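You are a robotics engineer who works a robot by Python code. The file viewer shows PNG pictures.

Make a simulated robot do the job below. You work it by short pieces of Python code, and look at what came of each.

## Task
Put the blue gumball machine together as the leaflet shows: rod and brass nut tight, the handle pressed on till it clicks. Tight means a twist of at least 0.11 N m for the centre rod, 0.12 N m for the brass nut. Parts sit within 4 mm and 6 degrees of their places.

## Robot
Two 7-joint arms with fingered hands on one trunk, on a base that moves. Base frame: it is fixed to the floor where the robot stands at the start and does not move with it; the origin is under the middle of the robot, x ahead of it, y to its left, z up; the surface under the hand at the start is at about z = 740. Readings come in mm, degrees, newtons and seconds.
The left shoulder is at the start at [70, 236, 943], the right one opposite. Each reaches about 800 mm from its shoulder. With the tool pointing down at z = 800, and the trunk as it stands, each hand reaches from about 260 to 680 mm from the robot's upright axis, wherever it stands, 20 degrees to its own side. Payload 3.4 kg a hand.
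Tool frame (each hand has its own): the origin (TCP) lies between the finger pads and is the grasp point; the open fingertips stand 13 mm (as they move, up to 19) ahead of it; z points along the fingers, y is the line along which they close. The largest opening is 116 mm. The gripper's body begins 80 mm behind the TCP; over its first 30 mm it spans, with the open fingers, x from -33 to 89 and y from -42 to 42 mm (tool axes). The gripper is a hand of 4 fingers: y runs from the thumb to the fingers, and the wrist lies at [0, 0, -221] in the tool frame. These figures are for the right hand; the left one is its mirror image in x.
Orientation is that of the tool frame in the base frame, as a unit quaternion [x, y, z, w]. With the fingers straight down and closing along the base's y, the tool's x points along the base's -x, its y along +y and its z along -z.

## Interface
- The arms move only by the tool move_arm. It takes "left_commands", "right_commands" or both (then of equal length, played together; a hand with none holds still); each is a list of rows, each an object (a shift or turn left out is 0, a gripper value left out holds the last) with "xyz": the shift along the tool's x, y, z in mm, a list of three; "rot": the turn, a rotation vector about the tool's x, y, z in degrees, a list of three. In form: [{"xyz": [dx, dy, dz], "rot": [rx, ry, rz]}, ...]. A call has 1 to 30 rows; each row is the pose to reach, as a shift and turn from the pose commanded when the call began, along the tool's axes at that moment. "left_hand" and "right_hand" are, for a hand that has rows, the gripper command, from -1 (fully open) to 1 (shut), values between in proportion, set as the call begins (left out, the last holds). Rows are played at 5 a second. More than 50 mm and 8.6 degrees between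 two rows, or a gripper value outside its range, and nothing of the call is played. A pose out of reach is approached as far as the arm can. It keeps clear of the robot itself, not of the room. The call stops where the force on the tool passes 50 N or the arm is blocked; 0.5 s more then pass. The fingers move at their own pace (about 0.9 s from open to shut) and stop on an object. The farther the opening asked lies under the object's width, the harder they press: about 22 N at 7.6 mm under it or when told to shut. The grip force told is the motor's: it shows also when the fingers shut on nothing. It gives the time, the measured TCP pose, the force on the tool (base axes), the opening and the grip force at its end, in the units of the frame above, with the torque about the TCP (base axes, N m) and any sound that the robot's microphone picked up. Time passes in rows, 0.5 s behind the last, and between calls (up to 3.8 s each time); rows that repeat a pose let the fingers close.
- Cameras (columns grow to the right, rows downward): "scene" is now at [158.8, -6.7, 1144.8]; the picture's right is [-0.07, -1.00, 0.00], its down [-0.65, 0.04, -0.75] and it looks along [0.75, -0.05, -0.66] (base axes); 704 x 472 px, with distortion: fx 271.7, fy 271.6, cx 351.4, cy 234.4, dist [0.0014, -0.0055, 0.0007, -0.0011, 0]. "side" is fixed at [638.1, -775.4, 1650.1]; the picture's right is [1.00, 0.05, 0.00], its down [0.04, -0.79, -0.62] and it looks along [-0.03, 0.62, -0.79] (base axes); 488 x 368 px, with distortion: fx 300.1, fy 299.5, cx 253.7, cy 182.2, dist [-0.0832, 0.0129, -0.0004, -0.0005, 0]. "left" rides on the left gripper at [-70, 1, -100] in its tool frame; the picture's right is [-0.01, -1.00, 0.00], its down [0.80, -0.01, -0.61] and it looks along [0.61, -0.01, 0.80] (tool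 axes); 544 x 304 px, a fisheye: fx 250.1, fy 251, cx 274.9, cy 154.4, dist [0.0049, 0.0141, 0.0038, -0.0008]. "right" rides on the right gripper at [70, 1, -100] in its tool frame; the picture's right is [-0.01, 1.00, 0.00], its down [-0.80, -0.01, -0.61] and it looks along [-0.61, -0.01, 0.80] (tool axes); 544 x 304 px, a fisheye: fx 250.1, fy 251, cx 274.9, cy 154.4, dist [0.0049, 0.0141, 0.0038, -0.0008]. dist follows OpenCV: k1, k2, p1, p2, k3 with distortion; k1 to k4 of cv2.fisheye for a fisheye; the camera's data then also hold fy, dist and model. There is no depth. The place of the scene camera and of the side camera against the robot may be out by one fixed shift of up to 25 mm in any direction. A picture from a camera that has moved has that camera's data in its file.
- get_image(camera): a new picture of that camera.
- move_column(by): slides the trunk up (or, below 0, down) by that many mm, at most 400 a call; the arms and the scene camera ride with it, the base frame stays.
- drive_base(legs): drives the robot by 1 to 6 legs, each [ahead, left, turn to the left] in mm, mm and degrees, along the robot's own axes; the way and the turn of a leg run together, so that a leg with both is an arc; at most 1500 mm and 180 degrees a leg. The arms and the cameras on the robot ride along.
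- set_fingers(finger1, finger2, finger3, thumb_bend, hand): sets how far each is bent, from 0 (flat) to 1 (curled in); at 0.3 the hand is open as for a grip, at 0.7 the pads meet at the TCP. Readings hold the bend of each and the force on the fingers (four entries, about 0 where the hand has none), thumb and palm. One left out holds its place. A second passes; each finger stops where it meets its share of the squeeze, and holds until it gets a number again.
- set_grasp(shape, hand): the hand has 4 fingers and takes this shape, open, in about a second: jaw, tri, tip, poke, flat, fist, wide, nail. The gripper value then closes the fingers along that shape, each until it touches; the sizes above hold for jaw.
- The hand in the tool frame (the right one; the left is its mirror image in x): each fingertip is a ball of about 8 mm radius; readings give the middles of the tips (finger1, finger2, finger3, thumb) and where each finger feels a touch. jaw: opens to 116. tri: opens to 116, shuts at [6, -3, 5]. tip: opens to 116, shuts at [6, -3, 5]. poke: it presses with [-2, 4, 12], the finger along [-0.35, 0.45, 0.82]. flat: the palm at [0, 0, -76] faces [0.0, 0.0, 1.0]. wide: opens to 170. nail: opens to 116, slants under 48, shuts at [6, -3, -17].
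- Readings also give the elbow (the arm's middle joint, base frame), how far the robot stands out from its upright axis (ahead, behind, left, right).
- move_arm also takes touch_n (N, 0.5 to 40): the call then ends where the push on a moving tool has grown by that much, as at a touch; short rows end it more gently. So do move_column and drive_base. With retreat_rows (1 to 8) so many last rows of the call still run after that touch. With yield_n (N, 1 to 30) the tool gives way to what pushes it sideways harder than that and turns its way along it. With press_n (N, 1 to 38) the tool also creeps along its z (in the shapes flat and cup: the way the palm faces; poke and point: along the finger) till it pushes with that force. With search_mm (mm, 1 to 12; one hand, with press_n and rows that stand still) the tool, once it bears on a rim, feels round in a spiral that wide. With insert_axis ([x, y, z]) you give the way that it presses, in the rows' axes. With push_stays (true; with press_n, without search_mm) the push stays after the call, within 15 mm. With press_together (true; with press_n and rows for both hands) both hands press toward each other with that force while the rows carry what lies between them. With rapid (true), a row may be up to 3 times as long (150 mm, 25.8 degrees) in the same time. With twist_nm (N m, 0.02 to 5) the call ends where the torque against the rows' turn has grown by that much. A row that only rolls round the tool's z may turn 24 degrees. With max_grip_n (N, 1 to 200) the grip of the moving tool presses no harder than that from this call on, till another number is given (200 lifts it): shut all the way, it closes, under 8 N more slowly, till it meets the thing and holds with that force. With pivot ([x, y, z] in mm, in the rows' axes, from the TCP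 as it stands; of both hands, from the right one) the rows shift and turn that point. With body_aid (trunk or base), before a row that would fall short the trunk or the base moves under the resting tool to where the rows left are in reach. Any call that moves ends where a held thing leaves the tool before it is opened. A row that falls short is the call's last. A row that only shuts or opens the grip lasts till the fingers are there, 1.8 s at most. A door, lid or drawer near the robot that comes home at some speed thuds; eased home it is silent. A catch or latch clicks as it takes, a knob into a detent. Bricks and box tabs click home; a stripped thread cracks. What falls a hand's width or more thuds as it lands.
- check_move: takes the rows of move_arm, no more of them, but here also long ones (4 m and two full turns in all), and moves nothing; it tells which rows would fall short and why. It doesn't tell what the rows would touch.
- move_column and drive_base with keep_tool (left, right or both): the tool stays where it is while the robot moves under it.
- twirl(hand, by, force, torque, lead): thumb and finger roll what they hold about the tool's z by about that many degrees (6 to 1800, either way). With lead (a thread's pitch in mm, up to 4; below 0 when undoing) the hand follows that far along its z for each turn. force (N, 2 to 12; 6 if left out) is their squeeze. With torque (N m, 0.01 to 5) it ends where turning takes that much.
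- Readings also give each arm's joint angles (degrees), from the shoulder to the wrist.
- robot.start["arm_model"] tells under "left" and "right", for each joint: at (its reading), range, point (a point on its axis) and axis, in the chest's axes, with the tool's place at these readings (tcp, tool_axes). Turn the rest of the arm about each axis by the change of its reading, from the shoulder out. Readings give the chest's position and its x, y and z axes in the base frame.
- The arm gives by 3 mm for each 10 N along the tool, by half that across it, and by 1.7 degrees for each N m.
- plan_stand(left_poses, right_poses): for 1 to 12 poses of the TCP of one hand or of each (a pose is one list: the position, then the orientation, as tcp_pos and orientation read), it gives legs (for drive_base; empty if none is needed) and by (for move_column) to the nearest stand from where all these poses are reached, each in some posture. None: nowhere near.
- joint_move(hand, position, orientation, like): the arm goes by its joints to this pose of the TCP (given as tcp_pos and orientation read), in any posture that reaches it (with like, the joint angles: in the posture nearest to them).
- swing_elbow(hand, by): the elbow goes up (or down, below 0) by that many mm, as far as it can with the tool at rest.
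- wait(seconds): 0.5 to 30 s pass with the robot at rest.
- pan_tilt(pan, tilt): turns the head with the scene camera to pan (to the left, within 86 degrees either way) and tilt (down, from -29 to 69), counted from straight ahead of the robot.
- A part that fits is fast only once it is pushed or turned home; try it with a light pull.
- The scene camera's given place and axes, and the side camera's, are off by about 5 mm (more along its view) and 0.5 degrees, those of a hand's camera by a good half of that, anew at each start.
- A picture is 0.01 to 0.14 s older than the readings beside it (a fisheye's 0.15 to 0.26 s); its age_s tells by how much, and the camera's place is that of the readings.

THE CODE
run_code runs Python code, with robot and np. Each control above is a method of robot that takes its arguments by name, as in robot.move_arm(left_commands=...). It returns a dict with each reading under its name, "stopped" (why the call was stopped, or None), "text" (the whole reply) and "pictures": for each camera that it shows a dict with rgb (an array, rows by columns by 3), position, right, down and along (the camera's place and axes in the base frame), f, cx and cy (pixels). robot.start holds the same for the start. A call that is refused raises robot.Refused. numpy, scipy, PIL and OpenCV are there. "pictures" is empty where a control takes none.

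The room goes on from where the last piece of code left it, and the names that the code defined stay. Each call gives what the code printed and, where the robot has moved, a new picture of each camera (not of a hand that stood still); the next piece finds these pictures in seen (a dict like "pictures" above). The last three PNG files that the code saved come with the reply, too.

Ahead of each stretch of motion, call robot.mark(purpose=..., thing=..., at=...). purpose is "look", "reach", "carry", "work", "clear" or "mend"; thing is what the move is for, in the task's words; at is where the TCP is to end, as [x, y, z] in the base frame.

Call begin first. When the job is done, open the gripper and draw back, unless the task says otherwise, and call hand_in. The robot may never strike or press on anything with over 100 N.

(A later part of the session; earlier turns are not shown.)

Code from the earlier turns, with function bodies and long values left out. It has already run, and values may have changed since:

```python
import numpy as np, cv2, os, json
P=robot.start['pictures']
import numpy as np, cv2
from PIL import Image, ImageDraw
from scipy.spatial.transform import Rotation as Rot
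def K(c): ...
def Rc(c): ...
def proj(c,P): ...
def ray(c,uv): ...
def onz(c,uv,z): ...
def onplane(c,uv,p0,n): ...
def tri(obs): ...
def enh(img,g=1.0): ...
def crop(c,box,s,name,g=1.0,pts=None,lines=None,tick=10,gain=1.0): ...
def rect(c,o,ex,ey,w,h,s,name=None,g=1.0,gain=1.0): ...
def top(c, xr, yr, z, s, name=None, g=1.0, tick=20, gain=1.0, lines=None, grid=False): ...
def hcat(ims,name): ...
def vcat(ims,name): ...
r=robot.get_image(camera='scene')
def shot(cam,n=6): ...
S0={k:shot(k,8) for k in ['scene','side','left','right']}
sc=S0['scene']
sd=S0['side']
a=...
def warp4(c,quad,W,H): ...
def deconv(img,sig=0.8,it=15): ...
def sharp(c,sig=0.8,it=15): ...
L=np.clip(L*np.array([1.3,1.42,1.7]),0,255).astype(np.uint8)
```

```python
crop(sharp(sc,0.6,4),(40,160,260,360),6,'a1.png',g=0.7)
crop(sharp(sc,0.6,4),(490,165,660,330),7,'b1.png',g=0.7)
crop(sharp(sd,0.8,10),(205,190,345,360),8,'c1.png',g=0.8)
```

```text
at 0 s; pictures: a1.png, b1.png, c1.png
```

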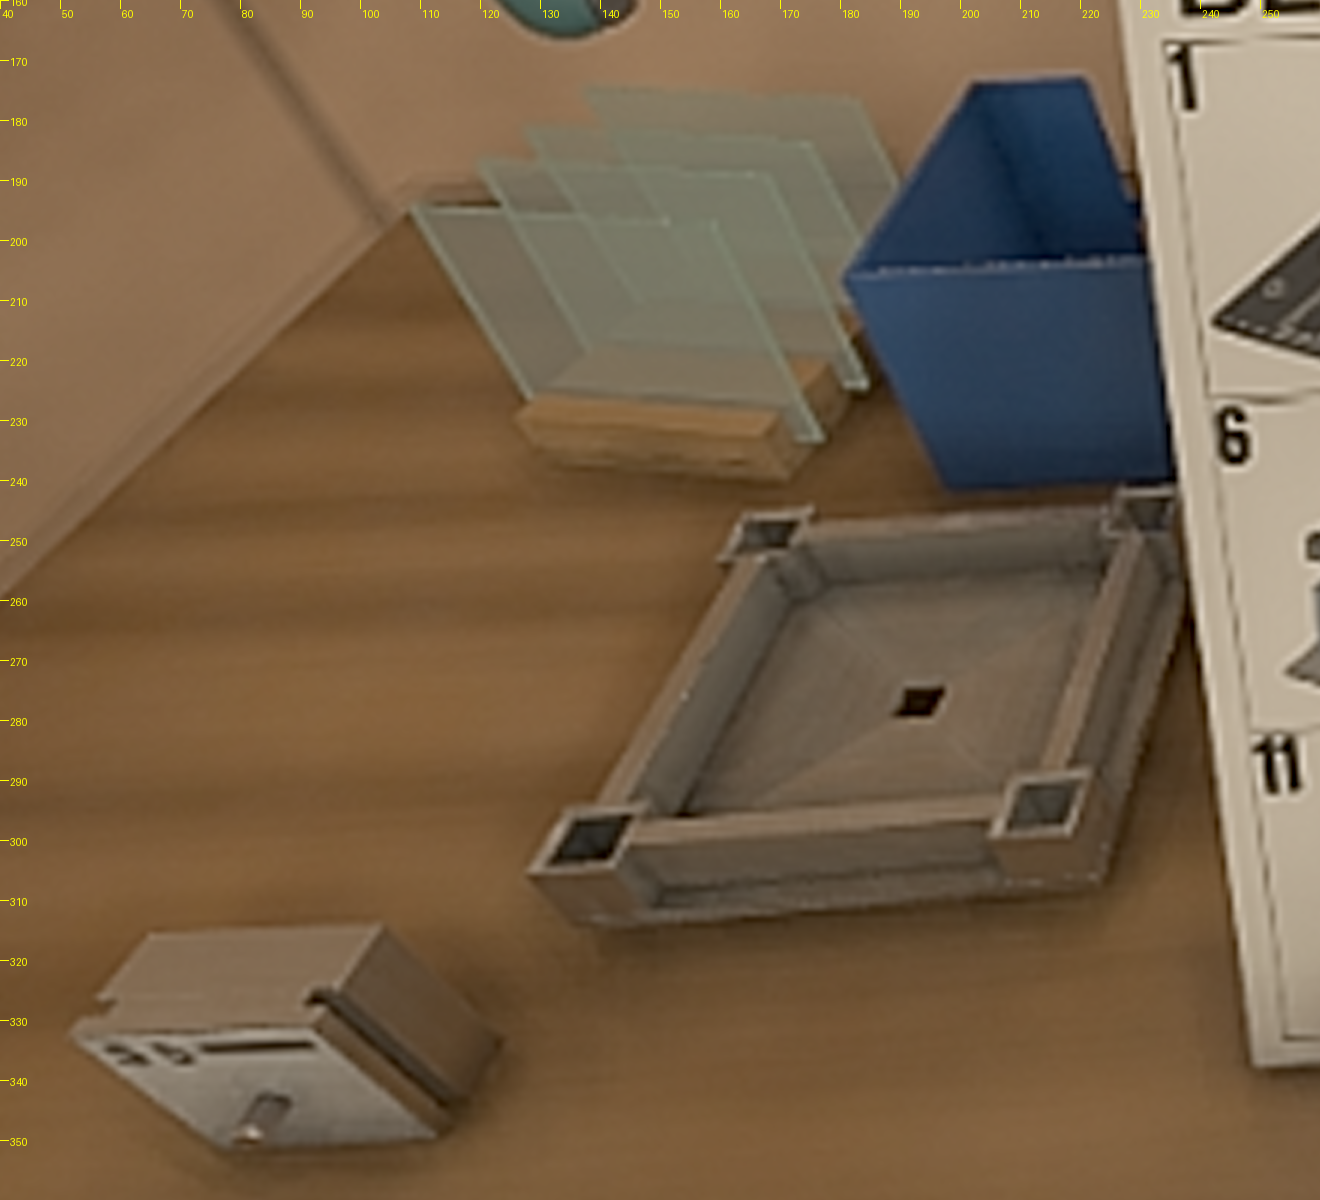

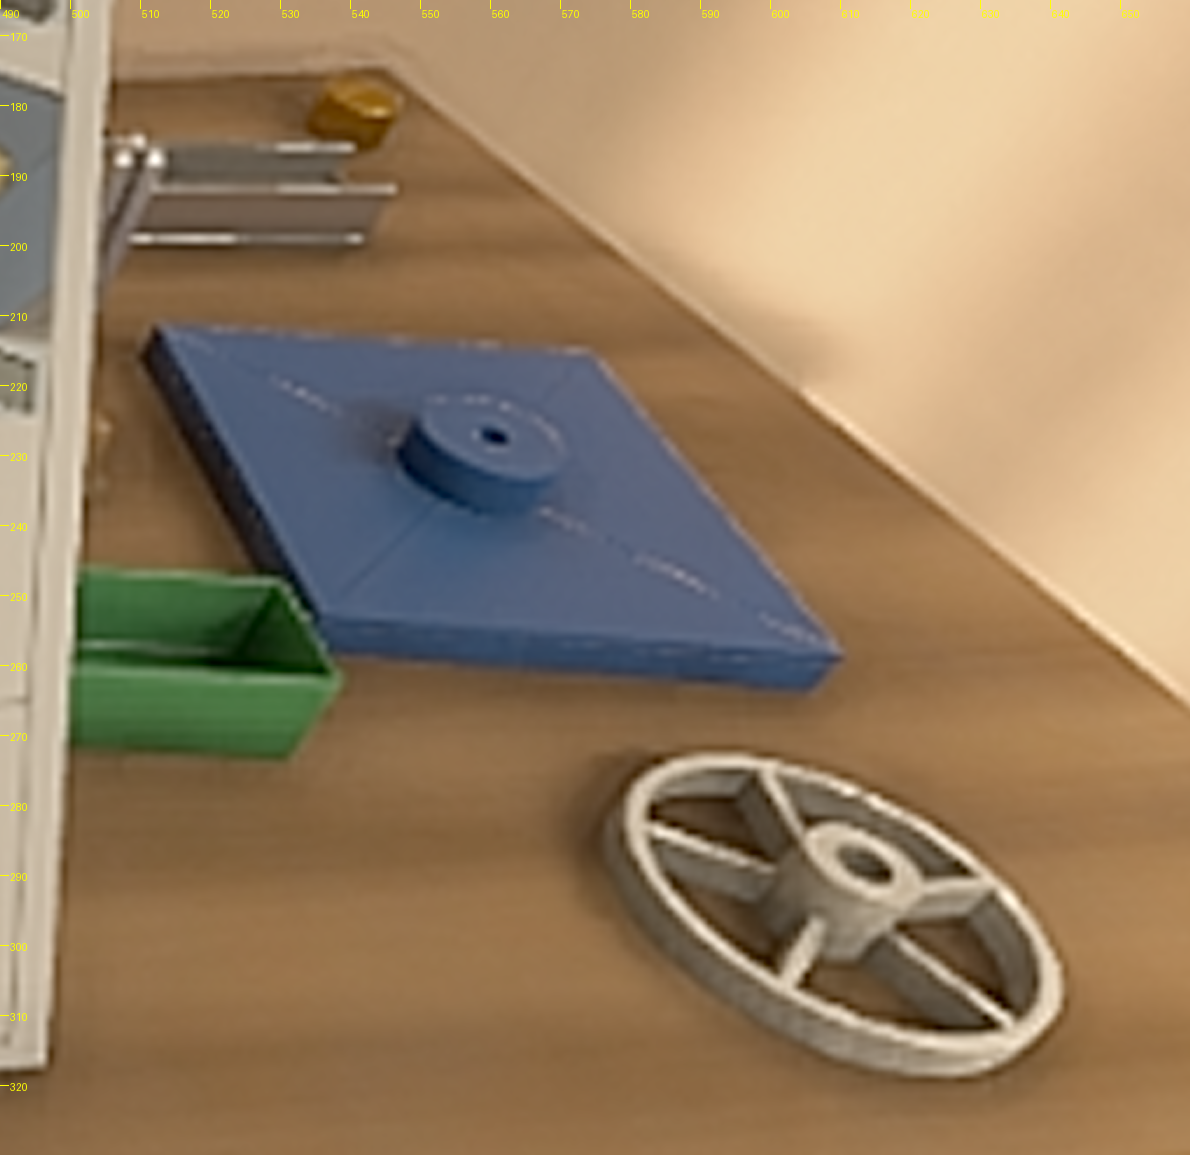

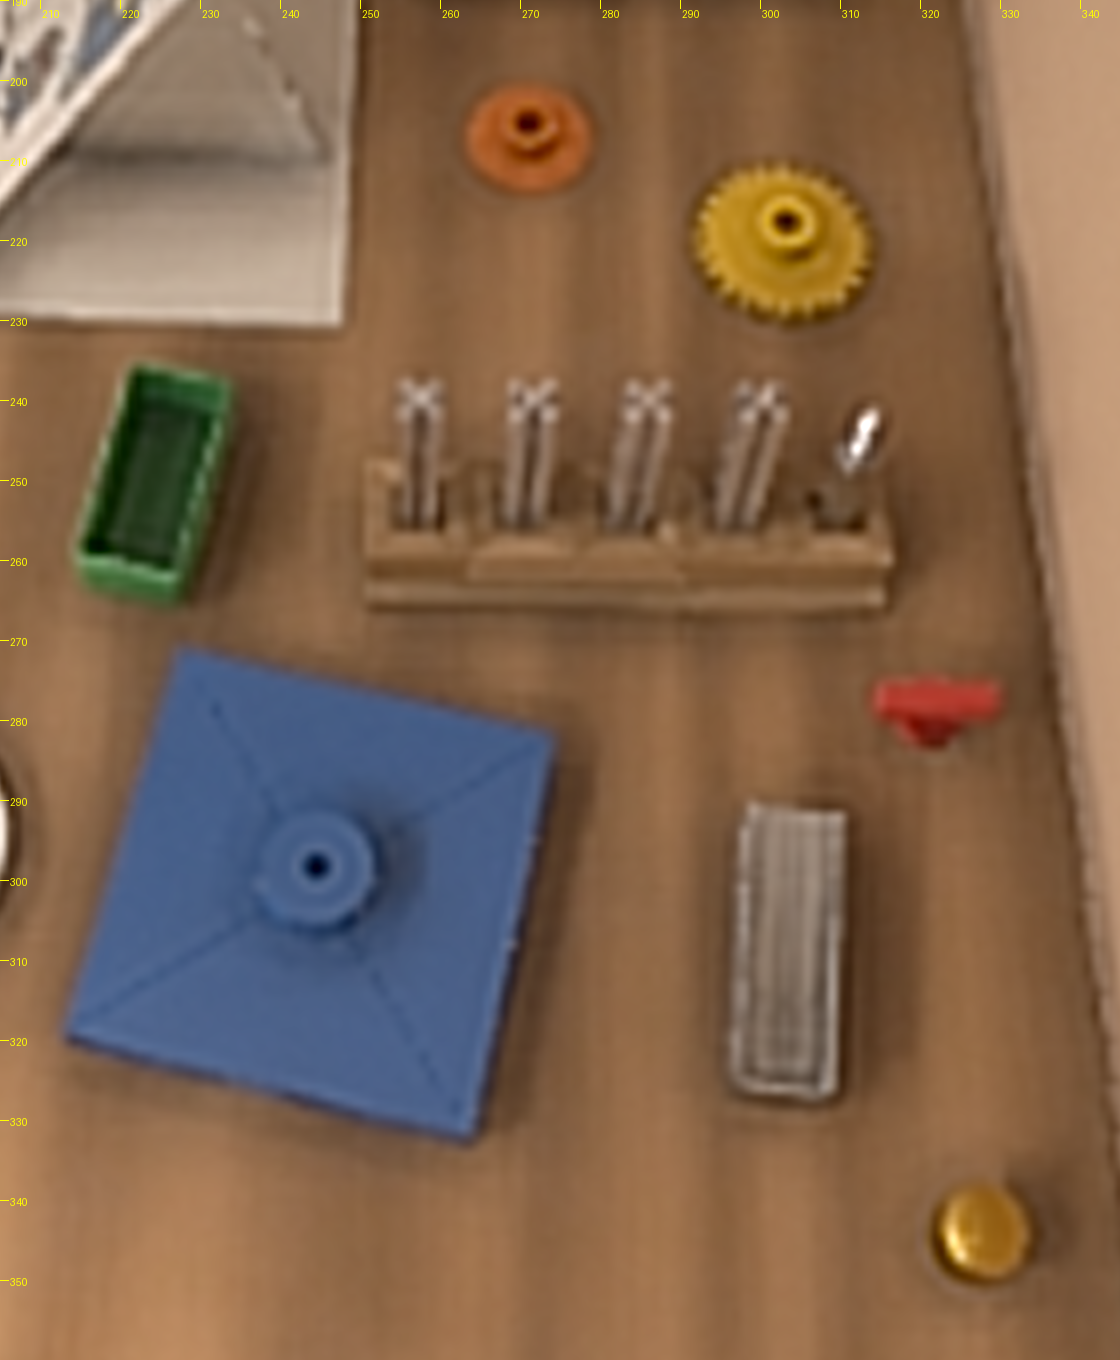

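```python
lines=[]
for z in [800,943,1050]:
    lines.append([[-100,-170,z],[150,-170,z],[150,170,z],[-100,170,z],[-100,-170,z]])
lines.append([[0,0,0],[0,0,1200]])
crop(sharp(sd,0.7,5),(0,0,260,300),4.5,'a.png',g=0.7,lines=lines,tick=20)
crop(S0['left'],(0,0,544,304),3,'b.png',g=0.7,tick=20,lines=[[[0,0,0],[0,0,1200]],[[-263,-250,200],[263,-250,200],[263,250,200],[-263,250,200],[-263,-250,200]]])
crop(sharp(sd,0.8,10),(225,75,335,200),10,'c.png',g=0.6)
```

```text
at 0 s; pictures: a.png, b.png, c.png
```

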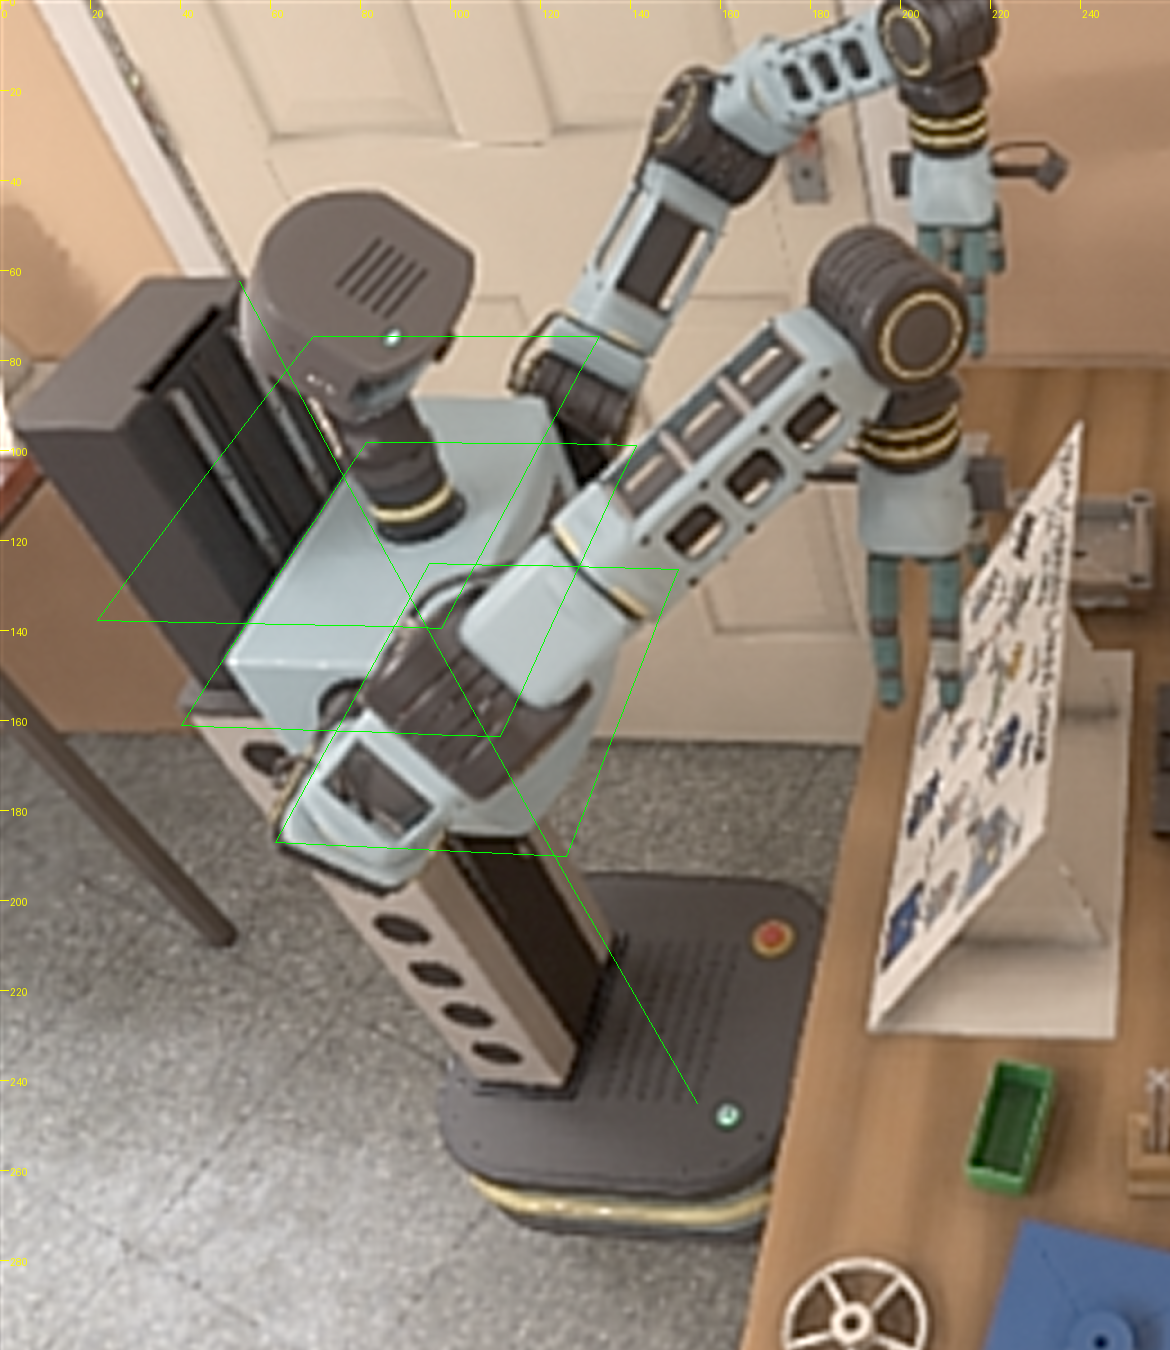

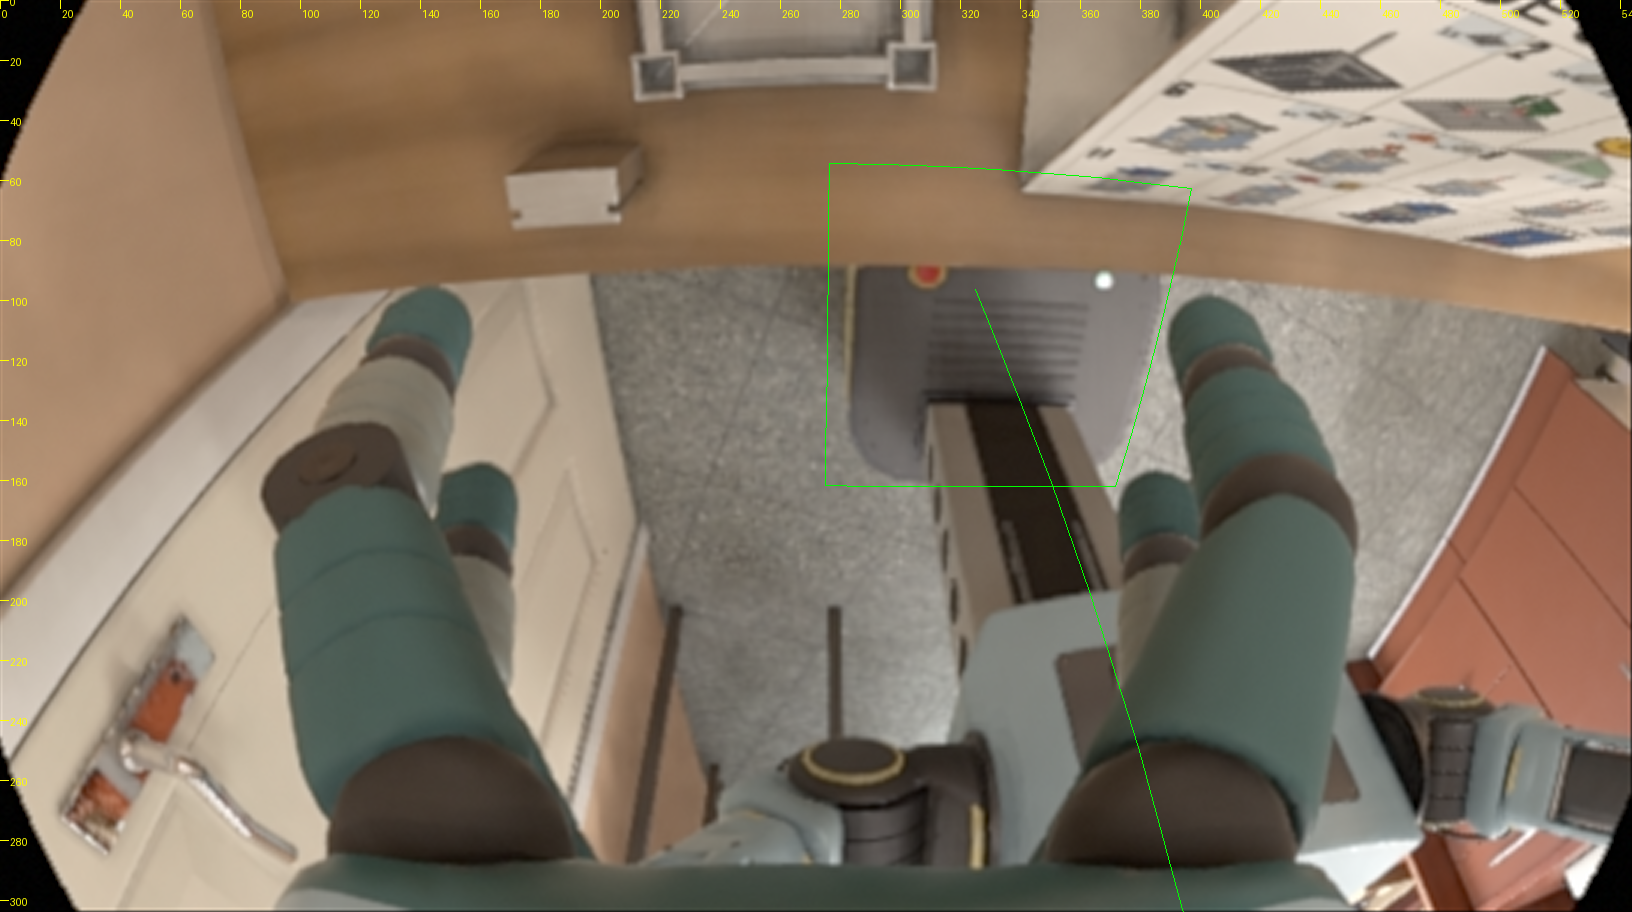

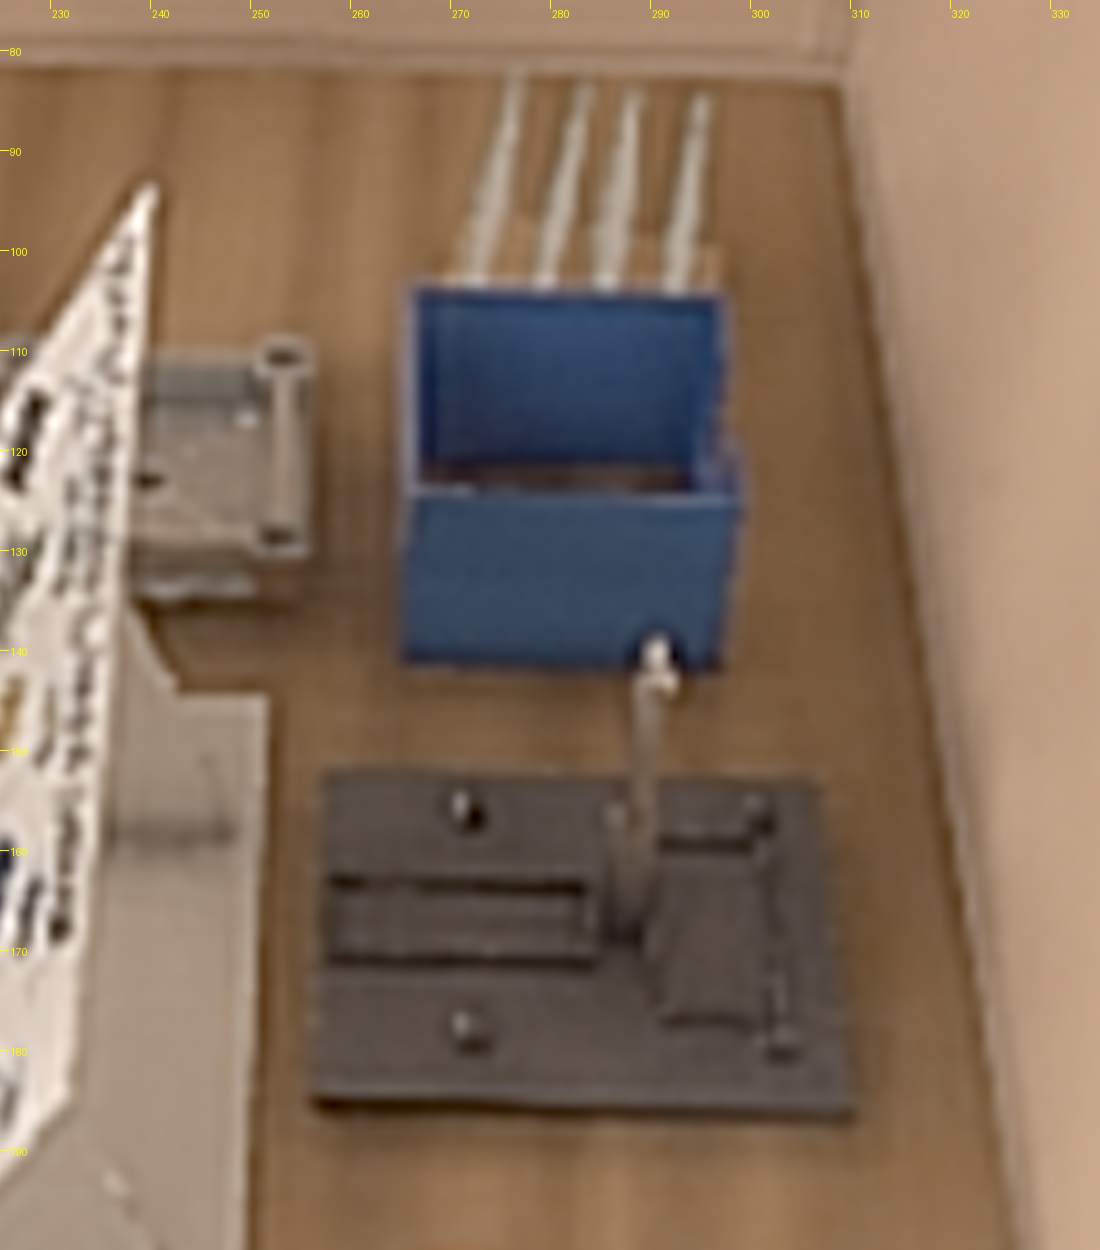

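```python
lf=S0['left'];rt=S0['right']
print(tri([(lf,(309,135)),(sd,(136,213))]),tri([(lf,(355,135)),(sd,(125,241))]))
for x in [110,130,150]:
    print(x,'trunk bottom',onplane(lf,[(332,204),(372,197),(473,278)],[x,0,0],[1,0,0]), onplane(sd,[(117,185),(119,89)],[x,0,0],[1,0,0]))
print('table edge',onz(lf,[(97,99),(200,90),(400,91),(540,110)],740))
print('leaflet BL',tri([(lf,(341,63.5)),(sc,(249.5,338))]))
print('mech',tri([(lf,(171,76)),(sc,(52,331))]),tri([(lf,(206,73.5)),(sc,(92.5,330.5))]),tri([(lf,(169,58.5)),(sc,(65,315.7))]),tri([(lf,(205,56)),(sc,(103.5,314.3))]),tri([(lf,(213.5,49)),(sc,(123.5,333.5))]))
print('deck',tri([(lf,(212,33)),(sc,(128,305.3))]),tri([(lf,(311.7,29.5)),(sc,(218.5,298.7))]), tri([(sd,(253.2,110.7)),(sc,(168,249))]), tri([(sd,(253,128.7)),(sc,(231,245))]))
print('housing',tri([(sd,(266,103.6)),(sc,(180.7,205.7))]),tri([(sd,(297,104.6)),(sc,(202,174))]))
print('spindle top',tri([(sd,(290.7,139.5)),(rt,(367.5,214))]))
print('lid hole',tri([(sd,(244.5,298.3)),(sc,(560.7,227.2)),(rt,(98.3,117.3))]))
print('nut',tri([(sd,(328,343.5)),(sc,(541.5,179.5))]))
print('wheel',tri([(sd,(189.7,294.5)),(sc,(613.3,288.7)),(rt,(78.3,39))]))
print('gear',tri([(sd,(303.3,217.6)),(rt,(241.5,182.3))]))
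for a in ['left','right']:
    m=robot.start['arm_model'][a]; p=np.array(m['point'])
    print(np.linalg.norm(p[3]-p[1]),np.linalg.norm(p[5]-p[3]))
```

```text
(array([-89. ,  98.4, 208.6]), [array([ 0.3, -1.8]), array([-1.3, -0.7])]) (array([ -69.6, -102.8,  247. ]), [array([-0. ,  0.1]), array([0.1, 0. ])])
110 trunk bottom [[ 110.   132.7  799.3]
 [ 110.    34.2  782.4]
 [ 110.  -132.9 1019. ]] [[ 110.  -149.5  801.5]
 [ 110.   109.5 1030.4]]
130 trunk bottom [[ 130.   139.1  816.7]
 [ 130.    45.5  800.7]
 [ 130.  -113.4 1025.5]] [[ 130.  -173.2  833.6]
 [ 130.    76.  1053.8]]
150 trunk bottom [[ 150.   145.4  834.2]
 [ 150.    56.7  819. ]
 [ 150.   -93.8 1032. ]] [[ 150.  -196.9  865.8]
 [ 150.    42.4 1077.3]]
table edge [[ 340.   629.1  740. ]
 [ 342.1  392.5  740. ]
 [ 350.3   21.1  740. ]
 [ 356.  -467.1  740. ]]
leaflet BL (array([390.7, 142.5, 730.5]), [array([ 0.4, -0.2]), array([-0.5,  0.3])])
mech (array([390.9, 419.6, 781.9]), [array([ 2.8, -2.7]), array([-6.1,  1. ])]) (array([389.7, 361.9, 778.8]), [array([ 2.5, -2.3]), array([-4.9,  1.2])]) (array([418.7, 420.6, 778.7]), [array([ 2.3, -2.2]), array([-4.6,  0.8])]) (array([417.5, 361.6, 778.3]), [array([ 2.1, -1.8]), array([-3.7,  0.9])]) (array([415.4, 360.1, 723.8]), [array([ 2.2, -1.8]), array([-3.7,  1.2])])
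deck (array([448.8, 353.3, 755.3]), [array([ 2.1, -1.7]), array([-3.2,  0.9])]) (array([451.7, 201.5, 756.7]), [array([ 0.7, -0.5]), array([-0.8,  0.4])]) (array([578.8, 336.6, 763.8]), [array([-0.1,  0.5]), array([-0.9, -0.7])]) (array([584. , 213.9, 762.4]), [array([-0.2,  0.5]), array([-0.9, -0.8])])
housing (array([637. , 308.9, 827.8]), [array([-0.1,  0.4]), array([-0.8, -0.6])]) (array([774. , 313.6, 825.1]), [array([-0.1,  0.4]), array([-0.6, -0.5])])
spindle top (array([731.2,  11.2, 905.2]), [array([ 0.2, -0.7]), array([-1.1, -1. ])])
lid hole (array([ 601.6, -512.5,  762.3]), [array([1.2, 0.3]), array([ 0.9, -3.1]), array([ 1. , -4.4])])
nut (array([ 835.8, -620.8,  739.6]), [array([-0.2,  0.2]), array([-0.2, -0.1])])
wheel (array([ 436.5, -509. ,  751.9]), [array([0.7, 0.8]), array([ 1.9, -3.4]), array([ 2.4, -3.8])])
gear (array([ 785.7, -221.8,  761.7]), [array([ 1.1, -1.2]), array([-1.6, -2. ])])
274.9394660648049 304.91484057028117
275.0111634097787 304.81663340441247
at 0 s; pictures: none, as the robot has not moved
```

```python
open('kin.py','w').write('''
from scipy.optimize import least_squares
AM=robot.start['arm_model']
def fk(arm,q):
    m=AM[arm];R=np.eye(3);t=np.zeros(3);pts=[];axs=[]
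    for i in range(7):
        p=R@np.array(m['point'][i])+t;a=R@np.array(m['axis'][i]);a=a/np.linalg.norm(a)
        pts.append(p);axs.append(a)
        Ri=Rot.from_rotvec(a*np.radians(q[i]-m['at'][i])).as_matrix()
        R=Ri@R;t=Ri@(t-p)+p
    return R@np.array(m['tcp'])+t,R@np.array(m['tool_axes']).T,np.array(pts),np.array(axs)
def Rz(a): return Rot.from_euler('z',a,degrees=True).as_matrix()
def Rtool(arm,az,tilt=0,tilt_az=None):
    # az: azimuth (deg) of the side on which the hand camera sits; tilt: wrist leans toward tilt_az (default: camera side)
    c=np.array([np.cos(np.radians(az)),np.sin(np.radians(az)),0.])
    x=c if arm=='right' else -c
    z=np.array([0,0,-1.]);R=np.stack([x,np.cross(z,x),z],1)
    ta=az if tilt_az is None else tilt_az
    d=np.array([np.cos(np.radians(ta)),np.sin(np.radians(ta)),0.])
    return Rot.from_rotvec(np.cross([0,0,1.],d)*np.radians(tilt)).as_matrix()@R
def ik(arm,p,R,q0,it=60,elb=None):
    lo,hi=np.array(AM[arm]['range']).T;q=np.array(q0,float)
    for k in range(it):
        P_,R_,pts,axs=fk(arm,q)
        e=np.r_[p-P_,Rot.from_matrix(R@R_.T).as_rotvec()*250]
        if np.linalg.norm(e)<0.2: break
        J=np.concatenate([np.cross(axs,P_-pts),axs*250],1).T
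        n=np.linalg.norm(e); e2=e*min(1,60/n)
        act=np.ones(7)
        for _ in range(3):
            Ja=J*act
            dq=np.degrees(Ja.T@np.linalg.solve(Ja@Ja.T+np.eye(6)*100,e2))
            bad=((q+dq>hi)&(dq>0))|((q+dq<lo)&(dq<0))
            if not bad.any():break
            act[bad]=0
        q=np.clip(q+dq,lo,hi)
    return q,np.linalg.norm(e)
LEAF=np.array([[a+(c-a)*v+((b-a)+((d-c)-(b-a))*v)*u for u in np.linspace(0,1,22)] for v in np.linspace(0,1,12) for a,b,c,d in [np.array([[390,142,730],[400,-274,730],[542,146,990],[552,-271,990]],float)]]).reshape(-1,3)
def segd(Pn,a,b):
    t=np.clip((Pn-a)@(b-a)/((b-a)@(b-a)),0,1);return np.linalg.norm(Pn-(a+t[:,None]*(b-a)),axis=1).min()
def armclear(arm,q,chest,Rch=np.eye(3)):
    P_,R_,pts,axs=fk(arm,q);pts=pts@Rch.T+chest;P_=Rch@P_+chest
    return min(segd(LEAF,pts[1],pts[3]),segd(LEAF,pts[3],pts[5]))-50, pts[3]
''')
exec(open('kin.py').read())
rng=np.random.default_rng(0)
T=[('right','chute',(775,-525,750),180),('right','chuteP',(665,15,765),90),('right','chuteP2',(665,15,765),-90),('right','box',(520,-355,760),180),('right','boxP',(770,15,770),180),('right','wheel',(436,-509,750),180),('right','nut',(835,-620,745),180),('right','top',(731,11,1040),180),('right','post',(790,70,990),180),
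('left','hous',(705,240,815),180),('left','housP',(731,11,830),0),('left','mech',(405,390,770),0),('left','deck',(515,275,755),180),('left','pane',(770,440,830),90),('left','paneP',(731,-50,1040),180)]
for X,Y,h in [(300,-60,200),(330,-70,200),(330,-70,260)]:
    ch=np.array([X+3.7,Y+1,943+h]);print(X,Y,h)
    for arm,n,p,az in T:
        q,e=ik(arm,np.array(p)-ch,Rtool(arm,az),AM[arm]['at'],it=150)
        c,el=armclear(arm,q,ch)
        print('  ',n,round(e,1),q.round(0),round(c),el.round(0))
```

```text
300 -60 200
   chute 0.0 [  96.   62. -133.   74.  -75.   55.   97.] 174 [ 521. -526. 1139.]
   chuteP 0.0 [ 110.  -19. -138.   88.  123.  -40.   83.] 66 [ 615. -187. 1209.]
   chuteP2 0.0 [  93.   -5. -121.   88.  -86.   59.   91.] 67 [ 642. -246. 1141.]
   box 26.2 [  95.   92. -140.  139. -123.   63.  144.] 45 [ 382. -569. 1122.]
   boxP 0.0 [  92.  -12. -126.   60.  -69.   60.  156.] 97 [ 635. -218. 1134.]
   wheel 0.0 [  88.  140. -129.  134. -119.   61.   91.] 188 [ 177. -490. 1131.]
   nut 11.4 [  75.   42. -122.   20.  -54.   65.   63.] 126 [ 579. -462. 1074.]
   top 0.0 [ 124.   -1. -110.   77.  -51.   81.  159.] 177 [ 601. -263. 1290.]
   post 0.2 [ 110.  -21. -114.   42.  -54.   85.  147.] 151 [ 605. -173. 1219.]
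   hous 414.2 [ 122.  103. -147.  142.  159.   57.  172.] 74 [ 343.  446. 1097.]
   housP 0.0 [ 110.   19. -129.  102.  104.  -56.  162.] 141 [ 627.  246. 1216.]
   mech 0.0 [  66.  139. -119.  137.   66.  -47.   93.] 182 [ 191.  374. 1208.]
   deck 190.5 [  79.  119. -147.  141.  154.   39.  166.] 114 [ 251.  424. 1142.]
   pane 29.6 [ 108.   64. -138.   66.  116.  -67.  169.] 177 [ 510.  413. 1166.]
   paneP 543.1 [ 101.   14. -120.   18.  135. -115.  169.] 134 [ 640.  219. 1183.]
330 -70 200
   chute 0.0 [ 101.   67. -137.   84.  -81.   54.  102.] 165 [ 526. -550. 1146.]
   chuteP 86.5 [ 125.  -21. -145.  116.   44.   -9.  172.] 27 [ 619. -191. 1265.]
   chuteP2 0.0 [  94.   -8. -122.   92.  -86.   58.   97.] 70 [ 669. -244. 1147.]
   box 35.6 [  90.   93. -140.  141. -128.   62.  147.] 50 [ 405. -580. 1121.]
   boxP 0.0 [  94.  -12. -127.   68.  -69.   58.  162.] 105 [ 665. -226. 1145.]
   wheel 0.0 [  82.  144. -130.  136. -121.   56.   90.] 168 [ 192. -484. 1152.]
   nut 0.1 [  82.   51. -126.   38.  -57.   61.   70.] 143 [ 587. -504. 1100.]
   top 0.0 [ 127.   -1. -109.   82.  -50.   79.  164.] 164 [ 625. -272. 1300.]
   post 0.1 [ 114.  -19. -113.   52.  -53.   82.  153.] 148 [ 634. -191. 1235.]
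   hous 332.8 [ 107.  108. -147.  140.  153.   49.  172.] 69 [ 344.  432. 1101.]
   housP 0.0 [ 112.   22. -130.  111.  101.  -54.  168.] 145 [ 651.  249. 1224.]
   mech 0.0 [  38.  134. -111.  136.   68.  -24.   98.] 159 [ 287.  381. 1272.]
   deck 130.9 [  68.  121. -147.  142.  157.   35.  166.] 109 [ 275.  410. 1168.]
   pane 32.1 [ 112.   72. -138.   73.  111.  -68.  169.] 158 [ 506.  420. 1162.]
   paneP 534.8 [  98.   11. -120.   11.  134. -115.  170.] 120 [ 673.  195. 1170.]
330 -70 260
   chute 0.0 [  89.   60. -136.   76.  -76.   45.   99.] 203 [ 553. -534. 1180.]
   chuteP 0.0 [  95.  -19. -137.   84.  105.  -42.   94.] 69 [ 654. -196. 1206.]
   chuteP2 0.2 [  86.  -11. -127.   84.  -91.   54.   96.] 70 [ 663. -231. 1167.]
   box 0.0 [  84.   85. -147.  139. -146.   55.  164.] 37 [ 439. -576. 1175.]
   boxP 0.0 [  84.  -15. -130.   58.  -72.   55.  160.] 134 [ 656. -213. 1159.]
   wheel 0.0 [  94.  140. -144.  127. -129.   53.   91.] 204 [ 203. -492. 1167.]
   nut 6.2 [  63.   35. -124.    6.  -41.   63.   56.] 133 [ 606. -443. 1081.]
   top 0.1 [ 122.   -2. -112.   86.  -55.   72.  166.] 212 [ 638. -269. 1338.]
   post 0.0 [ 108.  -19. -116.   54.  -56.   76.  155.] 195 [ 642. -190. 1269.]
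   hous 381.2 [ 113.  105. -147.  143.  160.   57.  172.] 83 [ 361.  435. 1160.]
   housP 0.0 [ 103.   19. -133.  106.   94.  -50.  170.] 146 [ 664.  235. 1247.]
   mech 0.0 [  72.  134. -134.  127.   58.  -38.   94.] 207 [ 228.  377. 1240.]
   deck 229.1 [  81.  119. -147.  142.  154.   46.  165.] 100 [ 281.  414. 1198.]
   pane 18.7 [ 104.   67. -142.   72.  114.  -57.  172.] 204 [ 524.  412. 1211.]
   paneP 541.4 [ 133.   84. -133.  126.  157.  -22.  170.] 206 [ 450.  436. 1222.]
at 0 s; pictures: none, as the robot has not moved
```

```python
import pickle
ST=dict(robot.start)
def upd(r,show=True):
    global ST
    ST={**ST,**{k:v for k,v in r.items() if k!='pictures'}}
    if show: print(r['text'])
    return r
robot.mark(purpose='reach',thing='the gumball machine parts on the table',at=[679,-182,1062])
r=upd(robot.drive_base(legs=[[200,-40,0]]))
S1={k:shot(k,6) for k in ['scene','left','right']}
crop(sharp(S1['scene'],0.6,4),(150,100,560,400),4,'a.png',g=0.75,tick=20)
crop(S1['right'],(0,0,544,304),3,'b.png',g=0.75,tick=20)
crop(S1['left'],(0,0,544,304),3,'c.png',g=0.75,tick=20)
```

```text
t: 2.4
left_tcp_pos: [643.4, 221.6, 1050.5]
left_orientation: [-0.002, 1.0, -0.001, 0.0]
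left_ft_force: [-1.0, 0.2, 1.0]
left_torque: [0.01, 0.0, 0.04]
left_finger_gap: 116.0
left_finger_force: 0.1
left_shape: jaw
left_bend: [0.3, 0.3, 0.3, 0.3]
left_finger forces: [0.0, 0.0, 0.0, 0.0, 0.0, 0.1]
left_fingertips: [[-18.9, 65.6, 4.5], [18.1, 65.9, 4.6], [19.1, -65.8, 5.1], [-18.2, -66.9, 4.7]]
left_joint angles: [146.5, 39.4, -113.8, 74.1, 127.4, -115.3, 124.1]
left_elbow: [409.2, 350.7, 1127.5]
right_tcp_pos: [680.9, -180.2, 1062.0]
right_orientation: [-0.002, 1.0, 0.0, 0.0]
right_ft_force: [-1.0, -0.4, 0.1]
right_torque: [0.0, 0.0, 0.01]
right_finger_gap: 115.9
right_finger_force: 0.1
right_shape: jaw
right_bend: [0.3, 0.3, 0.3, 0.3]
right_finger forces: [0.1, 0.0, 0.0, 0.0, 0.0, 0.0]
right_fingertips: [[19.2, 65.5, 4.5], [-19.7, 65.4, 5.2], [-19.2, -66.5, 5.0], [18.4, -65.4, 5.6]]
right_joint angles: [138.4, 17.8, -107.1, 55.0, -51.0, 115.2, 129.1]
right_elbow: [460.8, -333.1, 1140.8]
trunk travel left (down, up): [-450.0, 490.0]
robot x, y, heading: [203.5, -39.2, 0.1]
stands out: [538.0, 263.0, 463.0, 367.0]
chest position: [205.4, -38.5, 944.3]
chest axes: [[1.0, 0.0038, -0.0023], [-0.0038, 1.0, -0.0005], [0.0023, 0.0005, 1.0]]
head pan, tilt: [-3.9, 40.8]
at 2 s; pictures: scene, right, left, side, a.png, b.png, c.png
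```

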